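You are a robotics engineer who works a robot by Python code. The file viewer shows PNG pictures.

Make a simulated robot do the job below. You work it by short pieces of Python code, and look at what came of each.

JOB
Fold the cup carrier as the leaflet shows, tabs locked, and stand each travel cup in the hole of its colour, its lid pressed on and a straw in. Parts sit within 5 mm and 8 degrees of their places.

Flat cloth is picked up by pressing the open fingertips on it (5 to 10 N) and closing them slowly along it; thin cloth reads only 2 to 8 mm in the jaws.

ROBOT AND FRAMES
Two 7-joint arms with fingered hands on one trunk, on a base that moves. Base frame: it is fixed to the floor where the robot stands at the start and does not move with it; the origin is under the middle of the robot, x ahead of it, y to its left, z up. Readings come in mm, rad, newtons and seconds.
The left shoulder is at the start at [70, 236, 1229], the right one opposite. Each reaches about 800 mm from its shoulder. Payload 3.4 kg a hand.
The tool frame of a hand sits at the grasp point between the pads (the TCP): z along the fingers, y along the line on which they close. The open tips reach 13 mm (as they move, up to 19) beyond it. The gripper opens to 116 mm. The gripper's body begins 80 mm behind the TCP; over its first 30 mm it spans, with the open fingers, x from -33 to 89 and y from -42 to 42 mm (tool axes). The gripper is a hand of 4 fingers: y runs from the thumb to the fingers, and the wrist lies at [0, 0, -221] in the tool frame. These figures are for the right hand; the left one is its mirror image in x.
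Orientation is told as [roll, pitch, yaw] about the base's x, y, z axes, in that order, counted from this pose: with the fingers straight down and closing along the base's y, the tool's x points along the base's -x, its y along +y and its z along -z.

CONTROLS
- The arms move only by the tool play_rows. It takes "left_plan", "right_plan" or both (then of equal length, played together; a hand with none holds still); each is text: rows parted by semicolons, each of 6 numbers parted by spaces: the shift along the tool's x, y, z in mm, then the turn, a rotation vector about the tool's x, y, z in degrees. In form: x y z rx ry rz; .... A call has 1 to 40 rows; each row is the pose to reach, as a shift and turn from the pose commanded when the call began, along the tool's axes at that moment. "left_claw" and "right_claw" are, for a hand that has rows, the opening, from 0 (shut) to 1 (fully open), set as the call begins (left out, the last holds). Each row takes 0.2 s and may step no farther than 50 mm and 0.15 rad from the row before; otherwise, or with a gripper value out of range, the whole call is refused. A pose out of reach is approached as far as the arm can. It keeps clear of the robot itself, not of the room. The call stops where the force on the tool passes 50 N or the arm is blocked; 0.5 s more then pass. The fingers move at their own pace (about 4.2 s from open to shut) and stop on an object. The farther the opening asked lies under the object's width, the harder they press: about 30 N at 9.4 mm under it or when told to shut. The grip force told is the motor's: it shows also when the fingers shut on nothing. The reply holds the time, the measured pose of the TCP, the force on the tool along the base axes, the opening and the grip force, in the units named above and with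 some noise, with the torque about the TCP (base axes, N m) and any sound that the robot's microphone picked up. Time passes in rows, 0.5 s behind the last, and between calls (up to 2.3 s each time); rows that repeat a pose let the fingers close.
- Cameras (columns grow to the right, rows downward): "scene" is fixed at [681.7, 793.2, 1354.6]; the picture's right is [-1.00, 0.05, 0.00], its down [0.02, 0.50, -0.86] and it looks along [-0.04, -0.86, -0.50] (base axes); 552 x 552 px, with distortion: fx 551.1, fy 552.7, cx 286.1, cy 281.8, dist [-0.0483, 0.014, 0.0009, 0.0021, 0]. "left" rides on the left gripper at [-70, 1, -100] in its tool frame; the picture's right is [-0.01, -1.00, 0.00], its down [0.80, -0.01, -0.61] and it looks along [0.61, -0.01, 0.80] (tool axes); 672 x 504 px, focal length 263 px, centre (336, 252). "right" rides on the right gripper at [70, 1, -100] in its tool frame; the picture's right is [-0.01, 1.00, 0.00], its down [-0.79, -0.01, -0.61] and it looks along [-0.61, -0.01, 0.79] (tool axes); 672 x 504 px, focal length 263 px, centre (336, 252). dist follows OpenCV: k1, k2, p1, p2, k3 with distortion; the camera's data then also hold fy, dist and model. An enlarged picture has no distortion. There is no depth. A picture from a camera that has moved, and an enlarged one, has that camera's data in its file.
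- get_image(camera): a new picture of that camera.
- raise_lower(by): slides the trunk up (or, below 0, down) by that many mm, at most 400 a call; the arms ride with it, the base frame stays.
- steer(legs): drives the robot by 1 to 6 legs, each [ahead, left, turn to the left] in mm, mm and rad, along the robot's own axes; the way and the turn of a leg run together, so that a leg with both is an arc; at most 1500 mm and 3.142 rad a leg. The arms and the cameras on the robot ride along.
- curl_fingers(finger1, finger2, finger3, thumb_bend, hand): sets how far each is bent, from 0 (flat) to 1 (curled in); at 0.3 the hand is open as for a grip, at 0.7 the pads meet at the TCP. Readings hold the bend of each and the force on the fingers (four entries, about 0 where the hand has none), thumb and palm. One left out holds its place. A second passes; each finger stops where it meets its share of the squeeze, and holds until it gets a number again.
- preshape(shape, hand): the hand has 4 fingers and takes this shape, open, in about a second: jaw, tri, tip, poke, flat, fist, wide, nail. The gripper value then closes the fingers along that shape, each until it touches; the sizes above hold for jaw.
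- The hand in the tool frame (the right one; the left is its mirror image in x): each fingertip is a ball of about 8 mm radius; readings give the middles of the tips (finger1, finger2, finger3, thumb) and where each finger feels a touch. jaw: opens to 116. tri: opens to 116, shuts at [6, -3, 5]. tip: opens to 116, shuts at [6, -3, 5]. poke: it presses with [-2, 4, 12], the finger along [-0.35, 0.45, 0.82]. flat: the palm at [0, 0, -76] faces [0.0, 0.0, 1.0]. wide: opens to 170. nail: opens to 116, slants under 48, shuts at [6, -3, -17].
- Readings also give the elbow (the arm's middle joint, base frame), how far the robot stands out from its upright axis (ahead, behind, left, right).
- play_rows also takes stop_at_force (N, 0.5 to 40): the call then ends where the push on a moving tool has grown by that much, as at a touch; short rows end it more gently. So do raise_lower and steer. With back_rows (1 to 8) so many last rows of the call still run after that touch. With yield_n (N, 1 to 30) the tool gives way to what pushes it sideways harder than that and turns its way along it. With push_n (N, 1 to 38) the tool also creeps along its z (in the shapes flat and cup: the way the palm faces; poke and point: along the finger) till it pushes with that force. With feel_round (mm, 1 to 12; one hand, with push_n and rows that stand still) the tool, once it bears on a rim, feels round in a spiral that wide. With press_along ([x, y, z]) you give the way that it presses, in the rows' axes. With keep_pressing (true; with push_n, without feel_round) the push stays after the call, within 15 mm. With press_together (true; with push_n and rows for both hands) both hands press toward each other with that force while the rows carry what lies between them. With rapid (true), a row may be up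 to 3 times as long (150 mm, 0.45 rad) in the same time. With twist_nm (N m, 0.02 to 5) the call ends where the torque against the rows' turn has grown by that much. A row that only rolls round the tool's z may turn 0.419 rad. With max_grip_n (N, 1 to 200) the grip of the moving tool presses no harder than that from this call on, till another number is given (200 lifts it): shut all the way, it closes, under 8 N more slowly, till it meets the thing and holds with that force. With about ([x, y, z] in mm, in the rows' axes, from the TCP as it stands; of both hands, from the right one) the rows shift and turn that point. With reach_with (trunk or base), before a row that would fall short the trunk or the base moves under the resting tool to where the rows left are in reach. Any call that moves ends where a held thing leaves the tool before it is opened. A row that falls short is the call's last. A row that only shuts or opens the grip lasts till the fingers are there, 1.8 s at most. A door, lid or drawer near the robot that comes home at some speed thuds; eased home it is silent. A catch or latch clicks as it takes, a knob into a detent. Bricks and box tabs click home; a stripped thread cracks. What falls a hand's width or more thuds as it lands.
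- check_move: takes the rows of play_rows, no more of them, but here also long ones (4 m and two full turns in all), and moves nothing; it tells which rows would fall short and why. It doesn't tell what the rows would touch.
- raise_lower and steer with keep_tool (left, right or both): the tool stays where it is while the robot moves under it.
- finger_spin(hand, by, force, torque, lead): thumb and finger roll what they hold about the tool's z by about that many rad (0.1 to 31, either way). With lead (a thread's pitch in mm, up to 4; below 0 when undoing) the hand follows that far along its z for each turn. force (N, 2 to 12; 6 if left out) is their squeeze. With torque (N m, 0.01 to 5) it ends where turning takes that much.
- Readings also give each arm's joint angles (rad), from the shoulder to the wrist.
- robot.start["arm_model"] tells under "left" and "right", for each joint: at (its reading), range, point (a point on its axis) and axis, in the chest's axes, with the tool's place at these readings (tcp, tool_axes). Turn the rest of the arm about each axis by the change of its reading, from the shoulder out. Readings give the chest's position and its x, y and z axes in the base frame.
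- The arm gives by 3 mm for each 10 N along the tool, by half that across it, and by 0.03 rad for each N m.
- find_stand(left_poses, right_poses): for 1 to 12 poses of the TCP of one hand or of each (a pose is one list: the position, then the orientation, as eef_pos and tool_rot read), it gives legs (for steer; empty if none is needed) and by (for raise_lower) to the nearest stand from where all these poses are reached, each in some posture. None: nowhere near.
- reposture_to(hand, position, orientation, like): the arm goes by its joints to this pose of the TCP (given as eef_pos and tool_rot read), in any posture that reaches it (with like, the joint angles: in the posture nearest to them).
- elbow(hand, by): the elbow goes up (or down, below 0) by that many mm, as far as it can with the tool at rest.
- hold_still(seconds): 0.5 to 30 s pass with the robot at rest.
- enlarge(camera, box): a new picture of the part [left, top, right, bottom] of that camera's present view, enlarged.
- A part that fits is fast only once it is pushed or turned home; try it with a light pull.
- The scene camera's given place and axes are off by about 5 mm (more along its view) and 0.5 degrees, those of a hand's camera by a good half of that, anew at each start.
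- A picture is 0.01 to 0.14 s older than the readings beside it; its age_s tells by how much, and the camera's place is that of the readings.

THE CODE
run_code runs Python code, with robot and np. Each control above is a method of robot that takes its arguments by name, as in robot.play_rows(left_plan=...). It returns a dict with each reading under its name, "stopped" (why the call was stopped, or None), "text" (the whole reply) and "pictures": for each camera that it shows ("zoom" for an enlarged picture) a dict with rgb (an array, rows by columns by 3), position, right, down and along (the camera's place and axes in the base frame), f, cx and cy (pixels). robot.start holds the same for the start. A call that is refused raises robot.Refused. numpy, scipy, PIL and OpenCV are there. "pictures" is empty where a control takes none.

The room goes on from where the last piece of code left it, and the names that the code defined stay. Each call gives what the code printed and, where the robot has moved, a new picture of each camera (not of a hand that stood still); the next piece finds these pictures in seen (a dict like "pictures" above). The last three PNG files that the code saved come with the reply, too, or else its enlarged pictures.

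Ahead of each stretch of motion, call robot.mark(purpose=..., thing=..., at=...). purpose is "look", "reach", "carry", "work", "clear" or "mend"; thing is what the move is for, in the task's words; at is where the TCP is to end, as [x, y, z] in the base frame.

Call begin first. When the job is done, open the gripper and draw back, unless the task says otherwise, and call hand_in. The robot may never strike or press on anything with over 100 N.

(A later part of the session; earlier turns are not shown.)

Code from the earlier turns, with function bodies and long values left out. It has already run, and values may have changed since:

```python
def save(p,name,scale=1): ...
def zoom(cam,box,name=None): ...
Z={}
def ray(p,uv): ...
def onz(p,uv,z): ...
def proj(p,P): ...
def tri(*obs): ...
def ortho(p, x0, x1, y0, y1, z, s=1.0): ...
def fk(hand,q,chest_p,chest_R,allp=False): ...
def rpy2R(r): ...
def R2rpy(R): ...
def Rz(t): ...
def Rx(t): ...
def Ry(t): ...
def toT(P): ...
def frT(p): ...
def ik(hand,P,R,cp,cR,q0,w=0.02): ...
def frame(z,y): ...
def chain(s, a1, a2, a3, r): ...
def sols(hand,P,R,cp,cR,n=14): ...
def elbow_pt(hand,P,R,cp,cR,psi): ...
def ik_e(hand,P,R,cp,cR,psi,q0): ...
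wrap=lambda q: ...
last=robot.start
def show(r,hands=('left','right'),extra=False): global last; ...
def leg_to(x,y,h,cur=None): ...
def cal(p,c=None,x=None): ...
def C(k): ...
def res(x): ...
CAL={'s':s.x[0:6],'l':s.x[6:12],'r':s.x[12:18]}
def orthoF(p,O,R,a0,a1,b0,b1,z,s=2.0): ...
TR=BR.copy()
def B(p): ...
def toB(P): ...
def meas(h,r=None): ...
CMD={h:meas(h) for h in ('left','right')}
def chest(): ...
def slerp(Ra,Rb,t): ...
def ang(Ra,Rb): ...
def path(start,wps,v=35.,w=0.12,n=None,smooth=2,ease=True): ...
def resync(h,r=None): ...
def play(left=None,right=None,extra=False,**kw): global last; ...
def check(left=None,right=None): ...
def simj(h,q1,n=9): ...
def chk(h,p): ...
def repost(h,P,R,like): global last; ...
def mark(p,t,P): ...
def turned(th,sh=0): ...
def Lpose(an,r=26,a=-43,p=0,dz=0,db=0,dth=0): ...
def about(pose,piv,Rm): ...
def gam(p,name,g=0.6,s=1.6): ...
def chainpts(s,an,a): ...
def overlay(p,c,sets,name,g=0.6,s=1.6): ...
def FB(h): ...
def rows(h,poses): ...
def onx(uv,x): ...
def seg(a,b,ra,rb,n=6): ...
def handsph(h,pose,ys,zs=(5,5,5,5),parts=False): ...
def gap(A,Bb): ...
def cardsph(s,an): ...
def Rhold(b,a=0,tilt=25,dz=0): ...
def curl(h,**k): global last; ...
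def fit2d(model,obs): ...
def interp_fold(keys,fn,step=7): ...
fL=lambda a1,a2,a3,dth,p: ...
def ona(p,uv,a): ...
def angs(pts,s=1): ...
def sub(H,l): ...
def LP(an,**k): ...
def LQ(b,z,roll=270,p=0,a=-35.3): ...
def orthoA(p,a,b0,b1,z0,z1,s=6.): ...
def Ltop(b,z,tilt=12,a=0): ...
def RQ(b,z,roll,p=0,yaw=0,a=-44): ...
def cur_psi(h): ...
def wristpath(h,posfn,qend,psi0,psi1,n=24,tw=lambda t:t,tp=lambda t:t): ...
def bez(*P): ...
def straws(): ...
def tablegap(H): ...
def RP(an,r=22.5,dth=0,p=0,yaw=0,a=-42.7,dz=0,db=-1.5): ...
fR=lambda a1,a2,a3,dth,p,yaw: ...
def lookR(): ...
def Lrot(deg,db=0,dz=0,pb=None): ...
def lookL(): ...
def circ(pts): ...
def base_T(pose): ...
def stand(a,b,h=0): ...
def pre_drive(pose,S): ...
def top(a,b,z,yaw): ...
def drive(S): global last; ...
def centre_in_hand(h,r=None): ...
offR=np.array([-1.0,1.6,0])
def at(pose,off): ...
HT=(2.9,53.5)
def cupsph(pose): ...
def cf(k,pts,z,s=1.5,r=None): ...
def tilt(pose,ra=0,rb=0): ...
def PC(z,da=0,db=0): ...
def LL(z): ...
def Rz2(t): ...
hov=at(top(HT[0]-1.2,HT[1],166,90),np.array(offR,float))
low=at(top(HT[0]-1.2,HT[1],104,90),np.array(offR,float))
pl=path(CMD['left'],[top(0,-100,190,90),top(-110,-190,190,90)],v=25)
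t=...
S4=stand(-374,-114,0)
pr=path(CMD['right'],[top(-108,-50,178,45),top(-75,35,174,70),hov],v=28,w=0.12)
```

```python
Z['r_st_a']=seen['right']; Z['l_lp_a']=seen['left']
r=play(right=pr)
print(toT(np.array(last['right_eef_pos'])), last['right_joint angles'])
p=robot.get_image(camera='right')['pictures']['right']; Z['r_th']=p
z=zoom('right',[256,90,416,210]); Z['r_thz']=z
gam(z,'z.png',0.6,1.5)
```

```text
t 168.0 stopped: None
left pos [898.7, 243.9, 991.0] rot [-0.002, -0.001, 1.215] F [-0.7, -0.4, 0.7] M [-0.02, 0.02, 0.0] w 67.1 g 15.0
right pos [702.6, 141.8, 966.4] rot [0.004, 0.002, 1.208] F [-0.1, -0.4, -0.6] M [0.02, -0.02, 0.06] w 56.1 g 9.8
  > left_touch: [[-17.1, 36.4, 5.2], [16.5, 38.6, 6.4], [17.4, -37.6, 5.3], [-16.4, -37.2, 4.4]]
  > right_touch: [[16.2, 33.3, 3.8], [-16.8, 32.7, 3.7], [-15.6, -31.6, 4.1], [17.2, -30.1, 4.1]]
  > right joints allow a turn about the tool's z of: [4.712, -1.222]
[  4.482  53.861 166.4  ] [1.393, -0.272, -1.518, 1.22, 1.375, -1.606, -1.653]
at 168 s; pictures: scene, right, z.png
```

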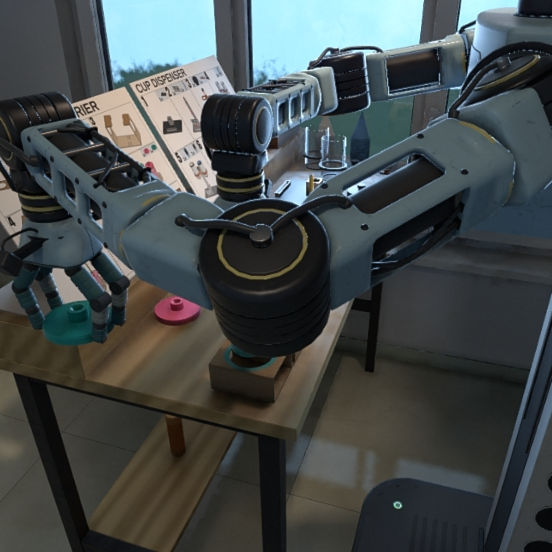

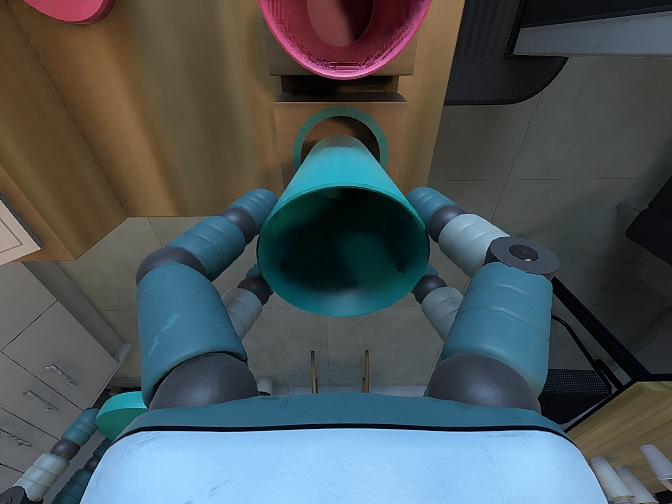

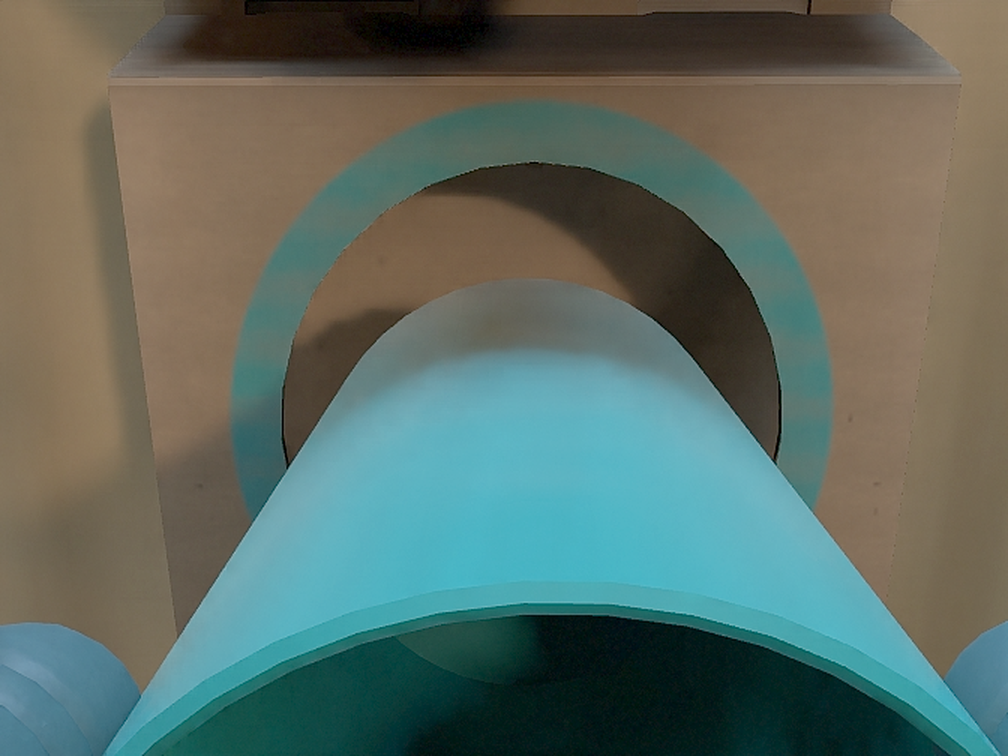

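```python
print('hole',cf('r_thz',[(287,465),(283,400),(296,330),(345,250),(425,188),(535,162),(640,185),(722,250),(768,335),(781,410),(777,460)],849.5))
print('ring',cf('r_thz',[(247,510),(231,420),(250,310),(330,185),(430,120),(535,100),(650,125),(745,195),(815,310),(833,420),(820,500)],849.5))
zf=last['right_eef_pos'][2]-100.7
print('foot',cf('r_thz',[(385,333),(420,306),(470,286),(530,278),(590,286),(640,308),(675,337)],zf,1.5,25.4))
print('rim',cf('r_th',[(258,250),(270,215),(300,193),(342,186),(385,193),(415,215),(428,250),(415,288),(385,308),(342,316),(300,308),(270,286)],last['right_eef_pos'][2]+11,1.0))
print('pink rim',cf('r_th',[(259,2),(272,35),(300,66),(340,79),(380,70),(412,40),(432,3)],916.7,1.0,37.6))
```

```text
hole (array([ 1.7, 53.6, 49.5]), 32.3, 0.2)
ring (array([ 1.6, 54.1, 49.5]), 38.9, 0.4)
foot (array([ 2.6, 55.7, 65.7]), 25.9, 0.1)
rim (array([  3. ,  57.8, 177.4]), 36.8, 1.2)
pink rim (array([  0.8, -43.2, 116.7]), 37.7, 0.5)
at 168 s; pictures: none, as the robot has not moved
```

```python
d=TR@np.array([-0.9,-2.0,0])
p0=CMD['right']
def dz(p,z,d=np.zeros(3)): return (np.r_[(p[0]+d)[:2],800+z],p[1])
pl=[dz(p0,z,d) for z in (160,150,138,127,119,113,109,107,105.5,104.5,103.5,102.5)]
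mark('carry','teal travel cup into the teal hole',pl[-3][0])
r=play(right=pl,stop_at_force=3)
print(toT(np.array(last['right_eef_pos'])),FB('right'),centre_in_hand('right'))
```

```text
t 171.7 stopped: stopped in row 11 (right hand): the force on the tool changed by as much as was asked; the commanded pose now lies on the row's line, as far along as the tool got
left pos [899.8, 243.6, 990.8] rot [-0.002, 0.001, 1.215] F [-0.4, -0.3, 0.5] M [0.01, 0.01, 0.01] w 67.1 g 15.3
right pos [699.9, 138.6, 905.0] rot [0.0, 0.001, 1.208] F [-0.1, -0.2, -0.5] M [-0.02, 0.0, -0.01] w 56.1 g 10.0
  > left_touch: [[-15.9, 37.1, 5.0], [17.4, 38.8, 5.9], [17.0, -38.2, 5.3], [-16.4, -36.7, 3.0]]
  > right_touch: [[16.1, 33.2, 3.0], [-16.9, 32.8, 3.3], [-16.1, -31.7, 3.8], [17.2, -29.8, 3.2]]
  > right joints allow a turn about the tool's z of: [4.712, -1.222]
  > stopped in row 11 (right hand): the force on the tool changed by as much as was asked; the commanded pose now lies on the row's line, as far along as the tool got
[  3.095  49.911 105.   ] (array([-0.022, -0.222, -0.5  ]), array([-0.019, -0.007, -0.01 ])) (array([-0.863,  1.368,  4.875]), np.float64(42.03296920371072))
at 172 s; pictures: scene, right
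```

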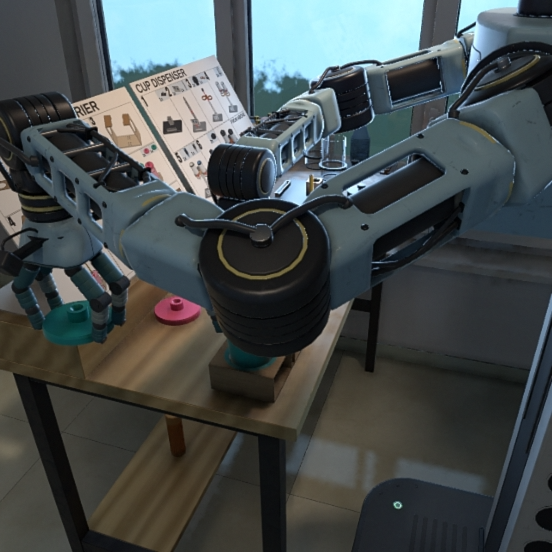

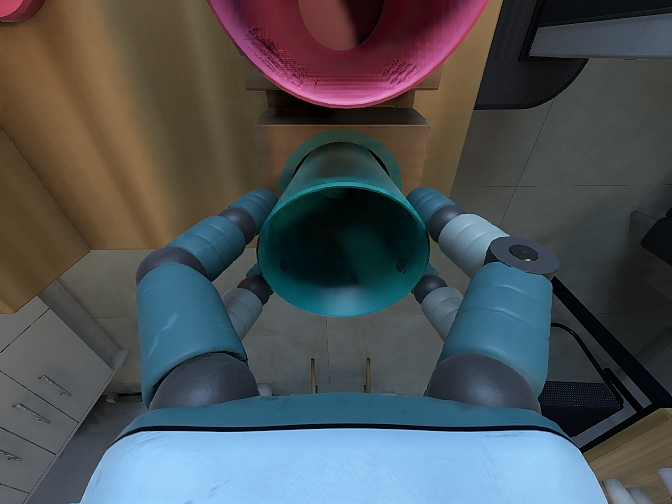

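```python
z=zoom('right',[256,100,426,228]); Z['r_thz2']=z
gam(z,'z.png',0.5,1.5)
z=zoom('right',[236,170,446,328]); Z['r_thz3']=z
gam(z,'z2.png',0.5,1.5)
print(toT(CMD['right'][0]))
```

```text
[  3.098  49.944 105.15 ]
at 172 s; pictures: z.png, z2.png
```

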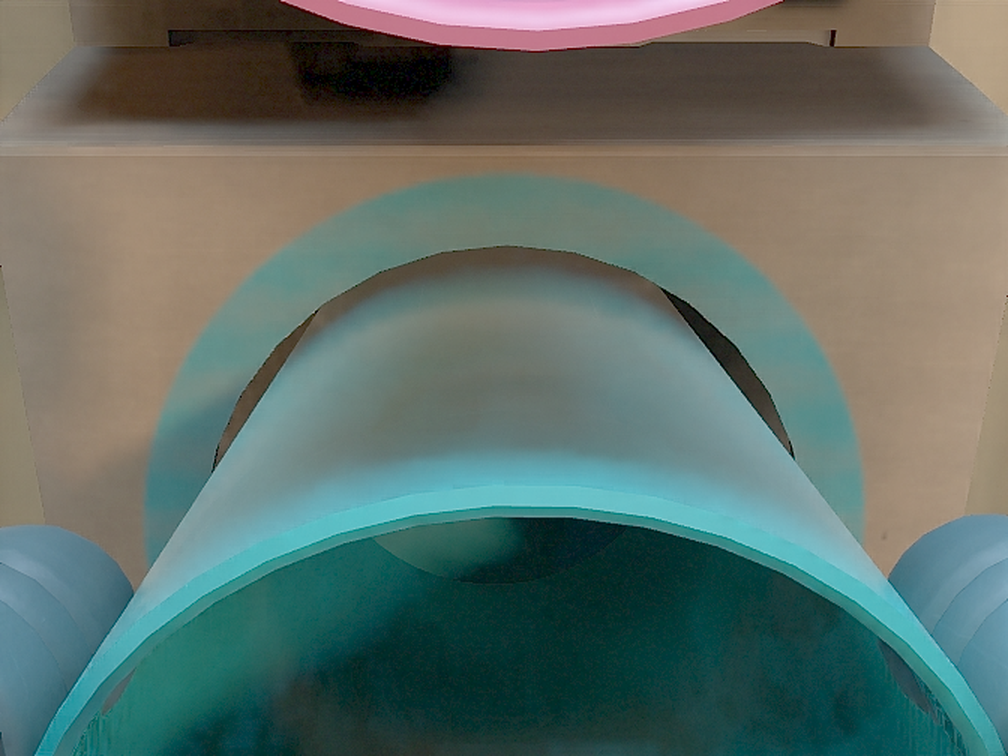

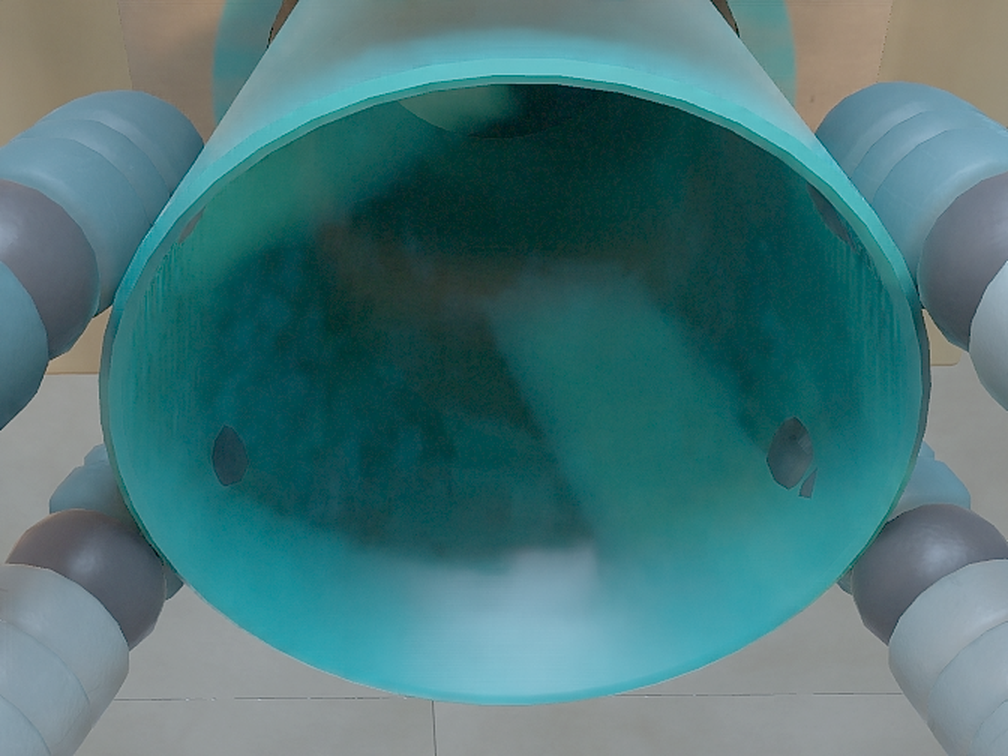

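```python
print('hole',cf('r_thz2',[(213,466),(240,398),(278,345),(320,308),(382,271),(445,252),(508,246),(575,253),(637,273),(690,304),(738,349),(773,402),(794,455)],849.5))
rimpts=[(101,400),(112,320),(150,247),(230,168),(330,112),(430,84),(520,75),(610,83),(700,110),(800,165),(880,240),(922,320),(930,400),(905,495),(840,585),(740,657),(630,695),(520,706),(400,693),(290,655),(190,583),(125,495)]
for zz in (915,916,917,918): print('rim',cf('r_thz3',rimpts,zz))
print('floor',cf('r_thz2',[(378,543),(400,559),(440,576),(500,584),(560,574),(600,555),(625,533)],807,1.5,24))
```

```text
hole (array([ 2.5, 53.4, 49.5]), 32.2, 0.1)
rim (array([  2.5,  57.1, 115. ]), 37.9, 0.7)
rim (array([  2.5,  56.3, 116. ]), 37.5, 0.7)
rim (array([  2.5,  55.5, 117. ]), 37.0, 0.7)
rim (array([  2.6,  54.6, 118. ]), 36.6, 0.7)
floor (array([ 2.6, 53.5,  7. ]), 24.3, 0.2)
at 172 s; pictures: none, as the robot has not moved
```

```python
print(CAL)
def cfr(k,pts,z,s=1.5):
    P=np.array([onz(Z[k],np.array(u)/s,z) for u in pts])
    c=circ(P); return np.round(toT(c[0]),1),np.round(c[1:],1)
for zz in (915,916,917,918,919): print('rim raw',cfr('r_thz3',rimpts,zz))
print('floor raw',cfr('r_thz2',[(378,543),(400,559),(440,576),(500,584),(560,574),(600,555),(625,533)],807))
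print('hole raw',cfr('r_thz2',[(213,466),(240,398),(278,345),(320,308),(382,271),(445,252),(508,246),(575,253),(637,273),(690,304),(738,349),(773,402),(794,455)],849.5))
z=Z['r_thz3']; print({k:v for k,v in z.items() if k!='rgb'}, z['rgb'].shape)
P,R=meas('right'); print(R.T@(np.array(z['position'])-P), toT(np.array(z['position'])))
```

```text
{'s': array([-3.184,  2.212,  7.912, -0.127,  0.365,  0.226]), 'l': array([-0.924, -0.841, -1.74 ,  0.232,  0.253, -0.423]), 'r': array([-1.463, -0.024, -2.145,  0.002,  0.057,  0.226])}
rim raw (array([  1.2,  57. , 115. ]), array([37.2,  0.7]))
rim raw (array([  1.2,  56.2, 116. ]), array([36.8,  0.7]))
rim raw (array([  1.3,  55.4, 117. ]), array([36.3,  0.7]))
rim raw (array([  1.3,  54.5, 118. ]), array([35.9,  0.7]))
rim raw (array([  1.3,  53.7, 119. ]), array([35.5,  0.7]))
floor raw (array([ 1.7, 53.9,  7. ]), array([24.1,  0.2]))
hole raw (array([ 1.4, 53.9, 49.5]), array([31.8,  0.1]))
{'position': array([ 676.3,   74.6, 1004.6]), 'right': array([-0.932,  0.363, -0.001]), 'down': array([0.288, 0.741, 0.607]), 'along': array([ 0.221,  0.565, -0.795]), 'f': 840.0, 'cx': 320.1, 'cy': 261.6, 'age_s': 0.113} (504, 672, 3)
[ 68.309  -0.649 -99.532] [  3.759 -18.299 204.6  ]
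at 172 s; pictures: none, as the robot has not moved
```

```python
am=robot.start['arm_model']['right']
print(am.keys() if isinstance(am,dict) else type(am))
try: print([j['range'] for j in am['joints']])
except Exception as e: print(am)
for yaw in (90,45,20,0):
    pl=path(CMD['left'],[top(190,-60,150,yaw),top(196,-82,60,yaw),top(196,-82,11,yaw)],v=25)
    print(yaw,len(pl),chk('left',pl))
p0=CMD['right']
for yaw in (90,60):
    pr=path(p0,[dz(p0,160),top(-20,-150,245,yaw),top(-41,-296,245,yaw),top(-41,-296,188,yaw),top(-41,-296,330,yaw),top(0,-28,330,yaw)],v=35)
    print(yaw,len(pr),chk('right',pr))
    print([tuple(np.round(toT(p[0])).astype(int).tolist()) for p in pr])
```

```text
dict_keys(['at', 'range', 'point', 'axis', 'slides', 'tcp', 'tool_axes'])
{'at': [-0.24888, 2.53108, 0.57596, 2.12686, -0.69167, 1.22487, 2.38028], 'range': [[-1.15192, 2.96706], [-0.40143, 2.56563], [-2.56563, 2.56563], [0.03491, 2.51327], [-2.86234, 2.86234], [-2.00713, 2.00713], [-3.00197, 3.00197]], 'point': [[66.8, -169.1, 0.3], [66.8, -236.0, 0.3], [83.2, -283.0, 65.5], [147.0, -379.9, 220.5], [228.4, -321.0, 208.7], [362.6, -180.3, 139.3], [362.8, -180.2, 84.3]], 'axis': [[0.0, -1.0, 0.0001], [-0.9698, 0.0, 0.2438], [0.1998, -0.5732, 0.7947], [-0.411, 0.6872, 0.599], [0.65, 0.6816, -0.336], [-0.7242, 0.6895, -0.0024], [0.0041, 0.0008, -1.0]], 'slides': [False, False, False, False, False, False, False], 'tcp': [363.5, -180.1, -82.1], 'tool_axes': [[-1.0, -0.0004, -0.0041], [-0.0004, 1.0, 0.0008], [0.0041, 0.0008, -1.0]]}
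90 18 left hand would fall short: row 15, 16, 17, 18 (row 15: the arm would meet the other arm; short by 25.0 mm and 0.0 rad; the last pose is in reach with the trunk moved by -100.0 mm; with reach_with the robot looks for a place from which the rows are in reach)
45 18 left hand would fall short: row 12, 13, 14, 15, 16, 17, 18 (row 12: joint 7 at its end (1 is at the shoulder); short by 18.0 mm and 0.035 rad; the last pose is in reach with the trunk moved by -150.0 mm; with reach_with the robot looks for a place from which the rows are in reach)
20 18 left hand would fall short: row 7, 8, 9, 10, 11, 12, 13, 14, 15, 16, 17, 18 (row 7: joint 7 at its end (1 is at the shoulder); short by 12.0 mm and 0.052 rad; the last pose is in reach with the trunk moved by -200.0 mm; with reach_with the robot looks for a place from which the rows are in reach)
0 20 left hand would fall short: row 6, 7, 8, 9, 10, 11, 12, 13, 14, 15, 16, 17, 18, 19, 20 (row 6: joint 7 at its end (1 is at the shoulder); short by 10.0 mm and 0.052 rad; the last pose is in reach with the trunk moved by -200.0 mm; with reach_with the robot looks for a place from which the rows are in reach)
90 24 every row is in reach
[(3, 50, 123), (2, 38, 154), (-2, 10, 174), (-5, -21, 190), (-9, -53, 204), (-13, -86, 217), (-17, -118, 228), (-21, -152, 237), (-25, -186, 243), (-30, -221, 245), (-35, -255, 243), (-40, -288, 233), (-41, -296, 214), (-41, -296, 249), (-40, -292, 283), (-37, -270, 308), (-32, -239, 322), (-27, -204, 327), (-22, -170, 330), (-16, -135, 330), (-11, -101, 330), (-6, -66, 330), (-2, -40, 330), (0, -28, 330)]
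60 24 every row is in reach
[(3, 50, 123), (2, 38, 154), (-2, 10, 174), (-5, -21, 190), (-9, -53, 204), (-13, -86, 217), (-17, -118, 228), (-21, -152, 237), (-25, -186, 243), (-30, -221, 245), (-35, -255, 243), (-40, -288, 233), (-41, -296, 214), (-41, -296, 249), (-40, -292, 283), (-37, -270, 308), (-32, -239, 322), (-27, -204, 327), (-22, -170, 330), (-16, -135, 330), (-11, -101, 330), (-6, -66, 330), (-2, -40, 330), (0, -28, 330)]
at 172 s; pictures: scene
```

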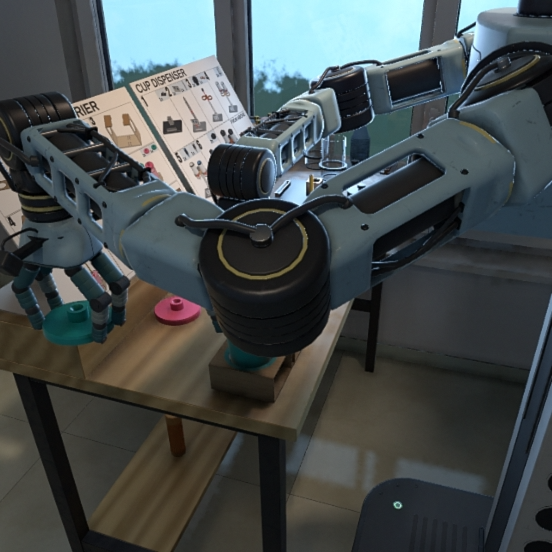

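```python
p0=CMD['right']
Rh=top(-41,-296,250,90)
mark('clear','teal travel cup',Rh[0])
r=play(right=[p0]*4+[dz(p0,107),dz(p0,112),dz(p0,122),dz(p0,140)],right_claw=0.68)
print(last['right_width'])
p=robot.get_image(camera='right')['pictures']['right']; Z['r_trel']=p
z=zoom('right',[246,120,436,263]); Z['r_trelz']=z
gam(z,'z.png',0.5,1.5)
```

```text
t 174.6 stopped: None
left pos [899.7, 243.6, 990.9] rot [-0.002, -0.001, 1.215] F [0.4, 1.0, -0.4] M [0.02, 0.01, -0.02] w 67.1 g 14.9
right pos [699.9, 137.8, 939.9] rot [-0.002, 0.001, 1.208] F [-0.2, 0.3, -0.2] M [0.01, -0.02, -0.01] w 80.7 g 0.1
  > left_touch: [[-16.9, 36.9, 4.9], [16.3, 39.7, 5.9], [16.5, -38.1, 4.7], [-15.1, -37.1, 2.9]]
  > right joints allow a turn about the tool's z of: [4.712, -1.222]
80.7
at 175 s; pictures: scene, right, z.png
```

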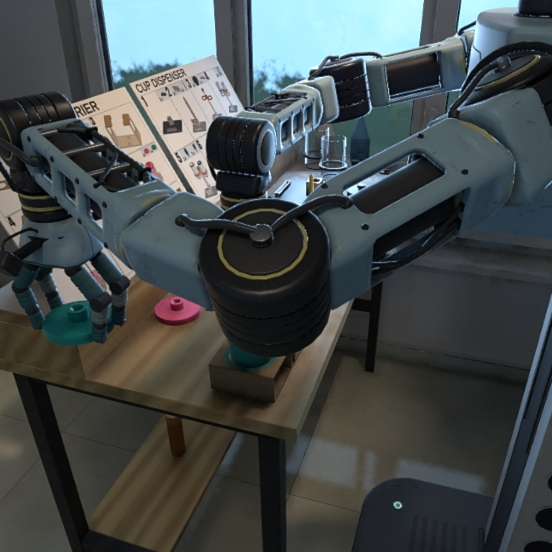

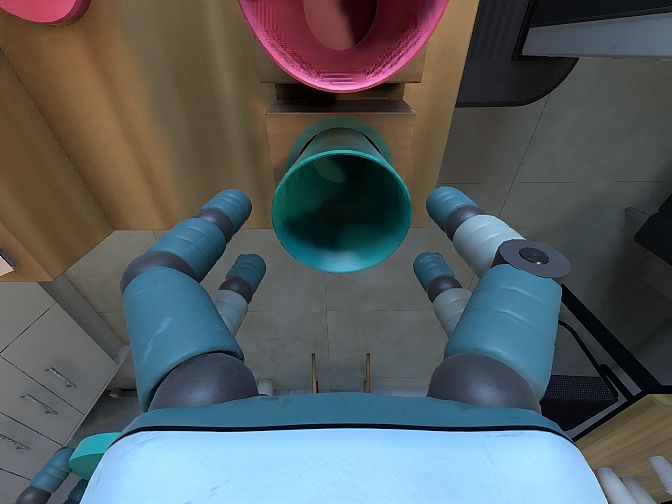

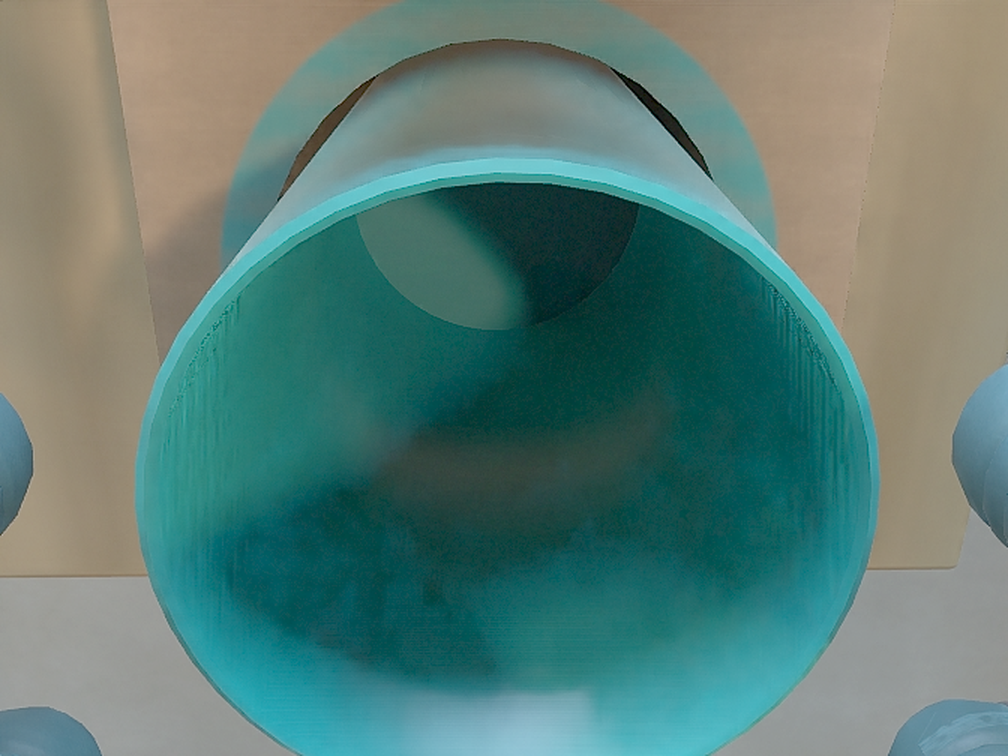

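```python
rp=[(136,500),(148,405),(185,325),(250,253),(340,203),(420,180),(500,172),(580,178),(670,203),(750,247),(825,325),(868,410),(879,490),(862,590),(810,678),(715,753),(292,753),(205,680),(152,590)]
print('rim',cf('r_trelz',rp,916.5))
print('floor',cf('r_trelz',[(358,220),(375,265),(410,303),(455,324),(500,330),(550,319),(595,288),(625,250),(638,210)],807))
print('hole',cf('r_trelz',[(279,200),(296,157),(330,112),(378,75),(445,46),(500,39),(555,46),(612,68),(655,98),(690,137),(711,178)],849.5))
offL=np.array([1.9,0.1,0])
Lh=at(top(2.3,53,176,90),offL)
p0=CMD['right']
pr=path(p0,[top(0,20,185,90),top(-22,-150,250,90),Rh],v=36)
pl=path(CMD['left'],[top(50,110,188,90),Lh],v=28)
pl=[CMD['left']]*5+pl
print(len(pr),len(pl),chk('right',pr))
mark('carry','teal lid onto the teal cup',Lh[0])
r=play(left=pl,right=pr,right_claw=0.24)
print(toT(np.array(last['left_eef_pos'])),last['left_joint angles'],last['right_joint angles'])
z=zoom('left',[241,70,431,213]); Z['l_tl1']=z
gam(z,'z.png',0.6,1.5)
```

```text
rim (array([  1.8,  55.1, 116.5]), 38.0, 0.5)
floor (array([ 1.5, 53.7,  7. ]), 23.8, 0.2)
hole (array([ 1.8, 53.4, 49.5]), 32.4, 0.1)
12 15 every row is in reach
t 178.8 stopped: None
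left pos [701.9, 144.3, 976.6] rot [0.001, -0.001, 1.204] F [0.5, -0.3, 0.2] M [0.02, 0.03, -0.01] w 66.4 g 15.1
right pos [535.9, -170.0, 1052.1] rot [-0.002, 0.001, 1.208] F [-0.2, 0.1, -0.4] M [0.04, 0.01, 0.03] w 26.8 g 0.1
  > left_touch: [[-16.6, 37.6, 5.8], [16.3, 38.9, 5.7], [16.3, -37.8, 5.0], [-16.1, -36.7, 3.6]]
  > left joints allow a turn about the tool's z of: [1.047, -5.061]
  > right joints allow a turn about the tool's z of: [4.712, -1.047]
[  2.94   55.949 176.6  ] [0.974, 0.885, -1.042, 2.197, 1.293, -1.819, -1.967] [1.466, 1.077, -1.288, 2.382, 1.674, -1.738, -1.831]
at 179 s; pictures: scene, right, left, z.png
```

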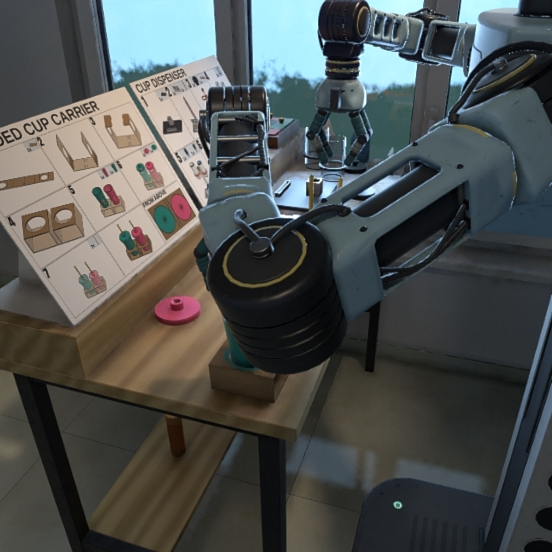

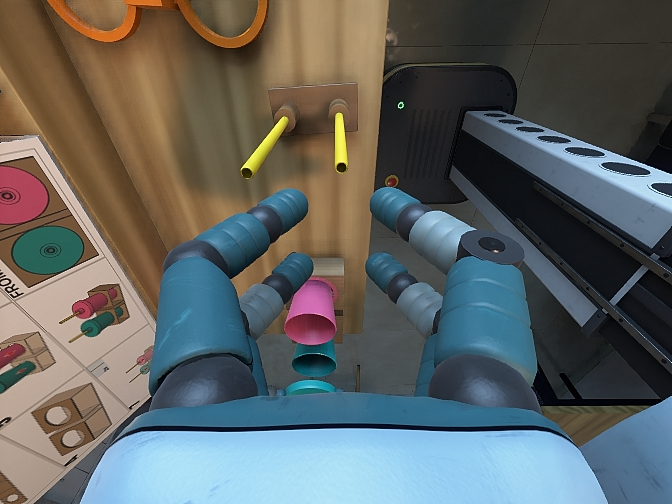

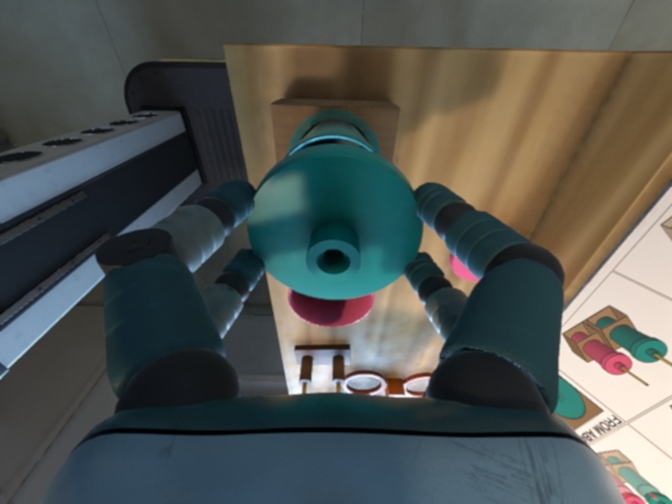

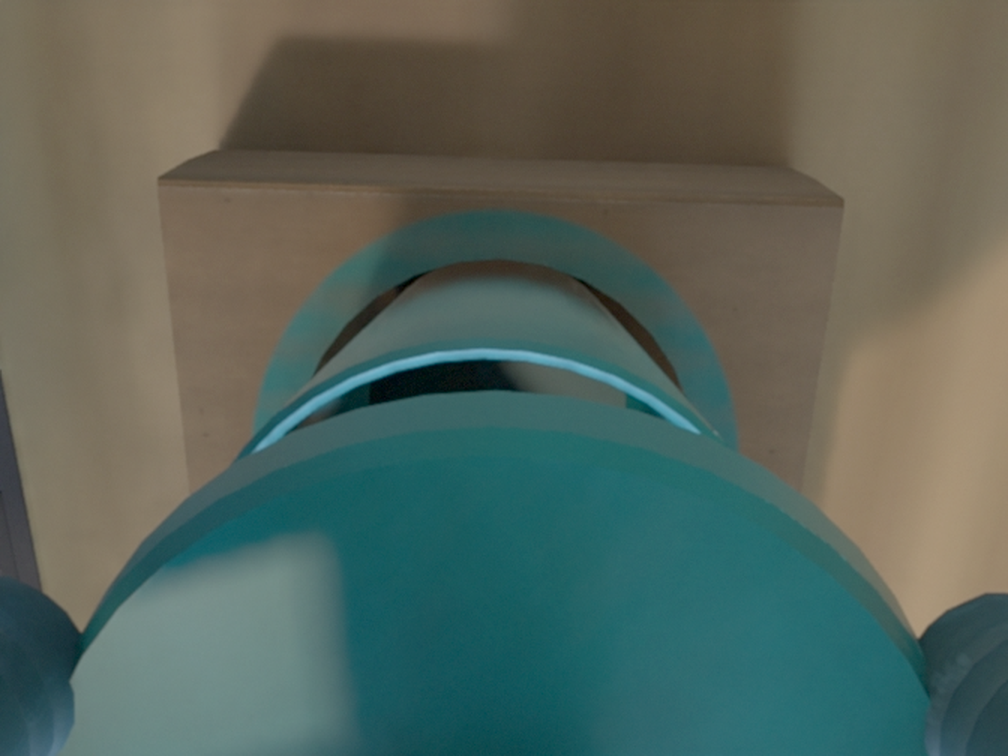

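```python
Z['r_st_b']=seen['right']; Z['l_tl0']=seen['left']
rp=[(253,450),(275,425),(310,400),(360,373),(420,355),(490,348),(560,357),(620,378),(665,403),(698,430)]
print('rim',cf('l_tl1',rp,916.5),cf('l_tl1',rp,916.5,1.5,37.6))
print('hole',cf('l_tl1',[(315,372),(340,330),(380,295),(425,272),(500,259),(575,276),(620,303),(658,342),(681,388)],849.5))
zl=np.array(Z['l_tl1']['position'])[2]-100-12.1
lp=[(90,625),(135,553),(190,497),(250,455),(330,418),(420,395),(500,390),(580,397),(660,418),(740,455),(800,495),(860,555),(912,630)]
print('lid bottom',zl,cf('l_tl1',lp,zl),cf('l_tl1',lp,zl,1.5,40.3))
z=zoom('left',[221,135,451,308]); Z['l_tl2']=z
gam(z,'z.png',0.6,1.5)
z=zoom('right',[251,270,371,400]); Z['r_tl2']=z
gam(z,'z2.png',0.6,1.5)
print(toT(np.array(Z['l_tl1']['position'])),toT(np.array(Z['l_tl2']['position'])),toT(np.array(Z['l_tl0']['position'])),toT(CMD['left'][0]))
```

```text
rim (array([  0.7,  52.6, 116.5]), 37.2, 0.1) (array([  0.8,  52.2, 116.5]), 37.2, 0.1)
hole (array([ 1.2, 54.1, 49.5]), 32.3, 0.2)
lid bottom 962.9 (array([  2.4,  56.1, 162.9]), 41.7, 0.2) (array([  2.4,  57.7, 162.9]), 41.7, 0.8)
[  3.029 125.836 275.   ] [  3.029 125.836 275.   ] [  3.029 125.836 275.   ] [  2.4  54.9 176. ]
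at 179 s; pictures: z.png, z2.png
```

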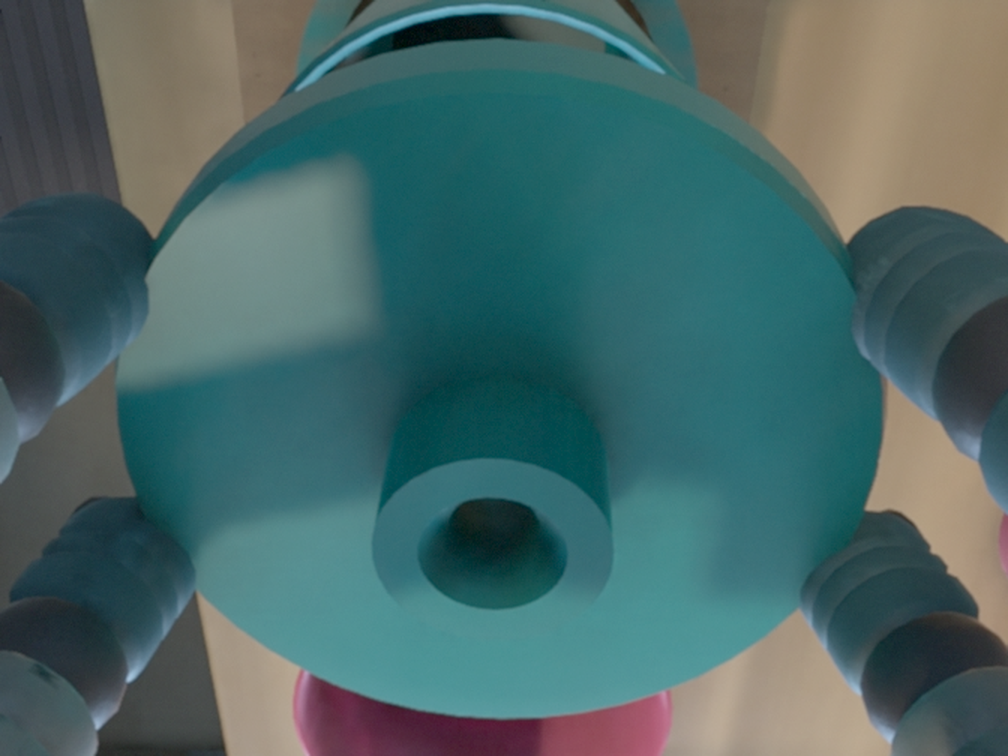

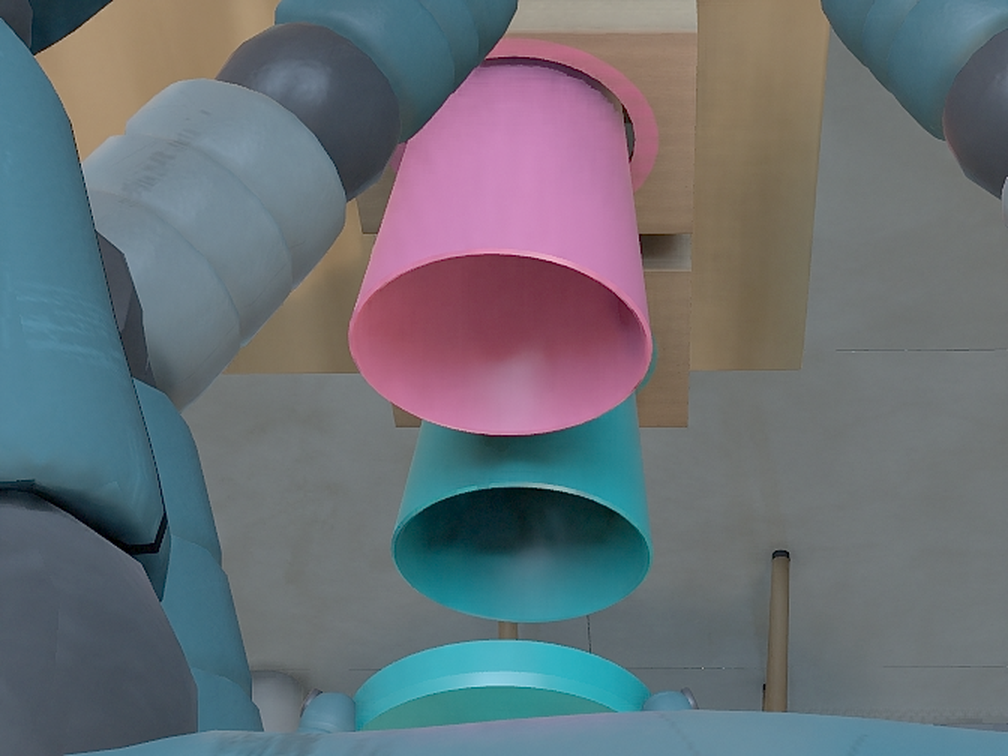

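```python
tp=[(119,400),(124,460),(135,498),(200,595),(250,637),(320,679),(400,707),(490,719),(580,713),(670,688),(740,652),(795,610),(868,510),(884,420),(500,72),(400,84),(600,84),(250,165)]
bp=[(373,550),(385,505),(425,472),(490,458),(555,473),(598,510),(612,555),(600,597),(395,603)]
hp=[(419,550),(440,513),(492,498),(545,515),(567,555),(545,594),(492,608),(440,592)]
for zb in (160,162,164,166):
    print(zb,'bottom',cf('l_tl1',lp,800+zb),'top',cf('l_tl2',tp,800+zb+9),'boss',cf('l_tl2',bp,800+zb+22),'hole',cf('l_tl2',hp,800+zb+22))
rr=[(391,553),(410,516),(460,490),(522,481),(585,490),(635,517),(653,553),(630,594),(580,615),(522,622),(460,614),(412,591)]
print('rim R',cf('r_tl2',rr,916.5))
lr=[(358,692),(385,668),(440,647),(502,639),(565,646),(620,666),(648,690)]
print('lid R',cf('r_tl2',lr,962.9,1.5,41))
pp=[(349,337),(370,292),(425,259),(497,248),(570,259),(628,293),(652,345),(628,394),(570,427),(505,436),(430,423),(372,387)]
print('pink R',cf('r_tl2',pp,916.5))
```

```text
160 bottom (array([  2.4,  54.2, 160. ]), 42.8, 0.2) top (array([  2.9,  53.9, 169. ]), 42.4, 0.8) boss (array([  1.8,  50.5, 182. ]), 12.6, 0.3) hole (array([  1.9,  50.7, 182. ]), 7.7, 0.2)
162 bottom (array([  2.4,  55.5, 162. ]), 42.0, 0.2) top (array([  2.9,  55.3, 171. ]), 41.7, 0.8) boss (array([  1.8,  52.2, 184. ]), 12.4, 0.3) hole (array([  1.9,  52.4, 184. ]), 7.5, 0.2)
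164 bottom (array([  2.4,  56.8, 164. ]), 41.3, 0.2) top (array([  2.9,  56.7, 173. ]), 40.9, 0.8) boss (array([  1.8,  53.8, 186. ]), 12.1, 0.2) hole (array([  1.9,  54. , 186. ]), 7.3, 0.2)
166 bottom (array([  2.4,  58. , 166. ]), 40.6, 0.2) top (array([  2.9,  58.1, 175. ]), 40.1, 0.8) boss (array([  1.8,  55.5, 188. ]), 11.8, 0.2) hole (array([  1.9,  55.7, 188. ]), 7.2, 0.2)
rim R (array([  1.1,  51.7, 116.5]), 37.9, 1.0)
lid R (array([  1.6,  49.5, 162.9]), 39.5, 1.1)
pink R (array([  0.3, -45.8, 116.5]), 37.8, 0.7)
at 179 s; pictures: none, as the robot has not moved
```

```python
p0=CMD['left']; d=TR@np.array([-1.2,-3.0,0])
r=play(left=[dz(p0,z,d) for z in (166,150,139,135)])
print(toT(np.array(last['left_eef_pos'])),toT(CMD['left'][0]))
z=zoom('left',[241,80,431,223]); Z['l_tl3']=z
gam(z,'z.png',0.6,1.5)
z=zoom('right',[266,325,366,400]); Z['r_tl3']=z
gam(z,'z2.png',0.6,1.5)
print(toT(np.array(Z['l_tl3']['position'])))
```

```text
t 179.9 stopped: None
left pos [698.5, 142.8, 934.2] rot [0.001, -0.003, 1.204] F [-0.4, -0.6, -0.2] M [0.01, -0.01, 0.02] w 66.4 g 15.0
right pos [536.0, -169.9, 1052.2] rot [-0.002, 0.001, 1.208] F [0.0, -0.6, -0.9] M [0.01, -0.03, -0.02] w 26.8 g 0.1
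  > left_touch: [[-16.9, 37.1, 5.6], [16.7, 38.6, 6.2], [17.2, -38.4, 4.7], [-16.0, -36.8, 2.7]]
  > left joints allow a turn about the tool's z of: [1.047, -5.061]
[  0.294  53.34  134.2  ] [  1.2  51.9 135. ]
[  0.413 121.74  235.5  ]
at 180 s; pictures: scene, left, z.png, z2.png
```

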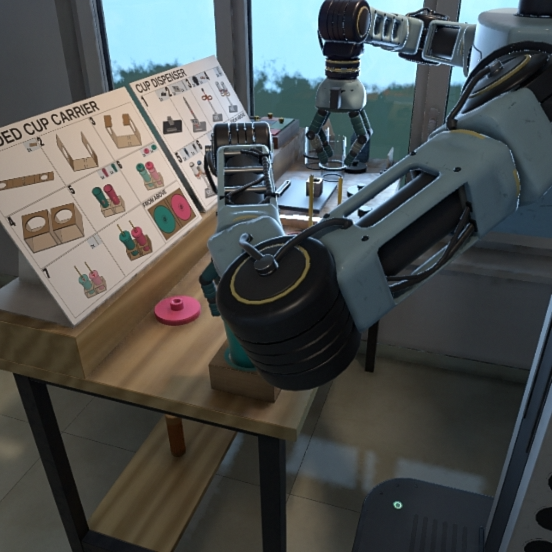

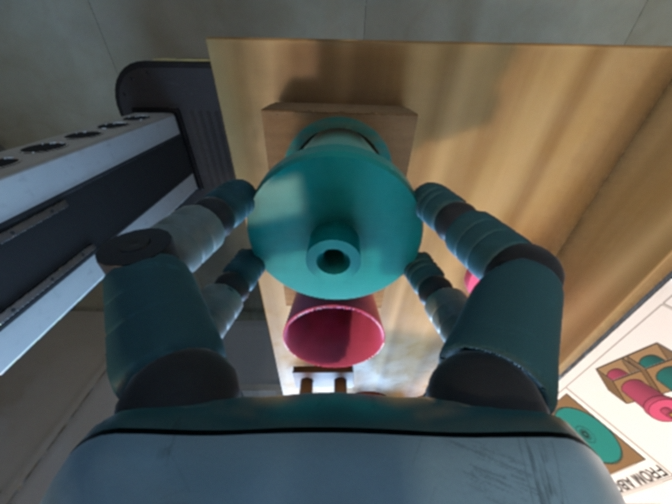

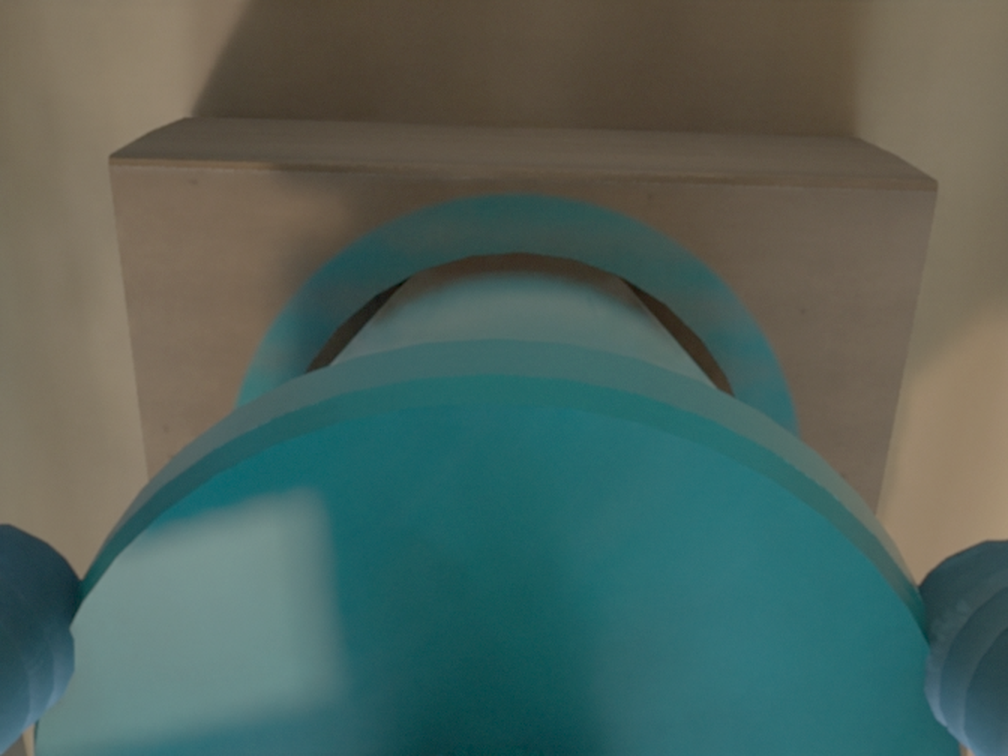

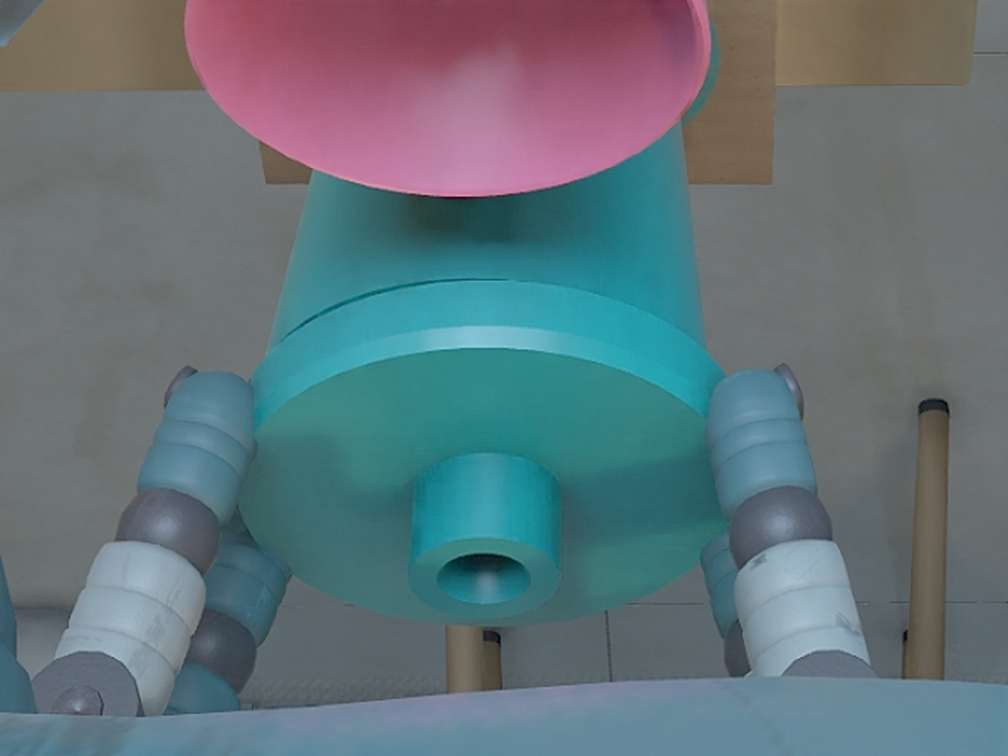

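```python
lr=[(255,372),(290,336),(360,299),(430,283),(490,279),(560,286),(630,307),(690,342),(722,372)]
for zz in (919,921,923): print('lid R',cf('r_tl3',lr,zz,1.5,41.3),cf('r_tl3',lr,zz))
bp=[(410,575),(430,549),(485,535),(540,550),(561,580),(540,607),(485,620),(430,605)]
hp=[(437,579),(450,561),(484,553),(518,562),(530,580),(515,598),(484,604),(452,596)]
print('boss R',cf('r_tl3',bp,946),cf('r_tl3',hp,946))
print('hole L',cf('l_tl3',[(309,371),(335,333),(375,298),(412,275),(465,257),(520,252),(575,261),(622,278),(665,304),(705,345),(733,394)],849.5))
lp3=[(90,572),(135,500),(190,444),(250,402),(330,365),(420,343),(500,338),(580,345),(660,366),(740,403),(800,443),(860,503),(912,578)]
print('lid L',cf('l_tl3',lp3,923.4))
```

```text
lid R (array([ -0.3,  51.5, 119. ]), 39.8, 0.8) (array([ -0.3,  49.7, 119. ]), 39.8, 0.4)
lid R (array([ -0.6,  48.4, 121. ]), 39.5, 0.9) (array([ -0.7,  46.1, 121. ]), 39.5, 0.4)
lid R (array([ -1. ,  45.2, 123. ]), 39.1, 1.0) (array([ -1. ,  42.5, 123. ]), 39.1, 0.4)
boss R (array([ -0.9,  49.3, 146. ]), 12.6, 0.9) (array([ -0.6,  49.5, 146. ]), 7.7, 0.4)
hole L (array([ 1.7, 52.4, 49.5]), 32.5, 0.1)
lid L (array([ -0.2,  52.2, 123.4]), 41.7, 0.2)
at 180 s; pictures: none, as the robot has not moved
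```

```python
p0=CMD['left']; d=TR@np.array([1.4,0.2,0])
mark('work','press the teal lid on',dz(p0,120,d)[0])
r=play(left=[dz(p0,z,d) for z in (134,132,130,128,126.5,125,123.5,122,120.5,119,117.5)],stop_at_force=5)
print(toT(np.array(last['left_eef_pos'])),toT(CMD['left'][0]),FB('left'),last['left_fingertips'])
z=zoom('right',[266,325,366,400]); Z['r_tl4']=z
gam(z,'z2.png',0.6,1.5)
print(last['text'][-600:])
```

```text
t 182.4 stopped: stopped in row 10 (left hand): the force on the tool changed by as much as was asked; the commanded pose now lies on the row's line, as far along as the tool got
left pos [700.7, 140.7, 924.2] rot [0.003, 0.0, 1.204] F [-0.3, 0.8, 2.6] M [-0.02, 0.05, 0.01] w 66.3 g 15.1
right pos [535.8, -169.9, 1052.1] rot [0.0, 0.001, 1.208] F [-0.5, 0.2, 0.2] M [0.01, -0.01, 0.0] w 26.8 g 0.0
  > left_touch: [[-17.4, 37.0, 5.1], [16.6, 38.5, 5.1], [16.9, -37.8, 4.1], [-15.9, -37.1, 2.7]]
  > left joints allow a turn about the tool's z of: [1.047, -5.061]
  > stopped in row 10 (left hand): the force on the tool changed by as much as was asked; the commanded pose now lies on the row's line, as far along as the tool got
[  3.097  52.158 124.2  ] [  3.18   52.062 123.42 ] (array([-0.565,  0.641,  2.6  ]), array([-0.036,  0.04 ,  0.01 ])) [[-18.9, 41.6, 4.3], [19.1, 44.2, 5.2], [19.4, -42.4, 3.9], [-18.5, -40.9, 3.5]]
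9]]
right_joint angles: [1.466, 1.075, -1.288, 2.381, 1.674, -1.738, -1.831]
right_elbow: [335.2, -393.2, 1220.0]
left joints allow a turn about the tool's z of: [1.047, -5.061]
trunk travel left (down, up): [-735.0, 205.0]
robot x, y, heading: [287.6, 115.8, -0.354]
stands out: [446.0, 263.0, 501.0, 529.0]
chest position: [291.4, 117.9, 1228.0]
chest axes: [[0.9362, -0.3516, -0.0019], [0.3516, 0.9362, 0.0002], [0.0017, -0.0009, 1.0]]
stopped in row 10 (left hand): the force on the tool changed by as much as was asked; the commanded pose now lies on the row's line, as far along as the tool got
at 182 s; pictures: scene, left, z2.png
```

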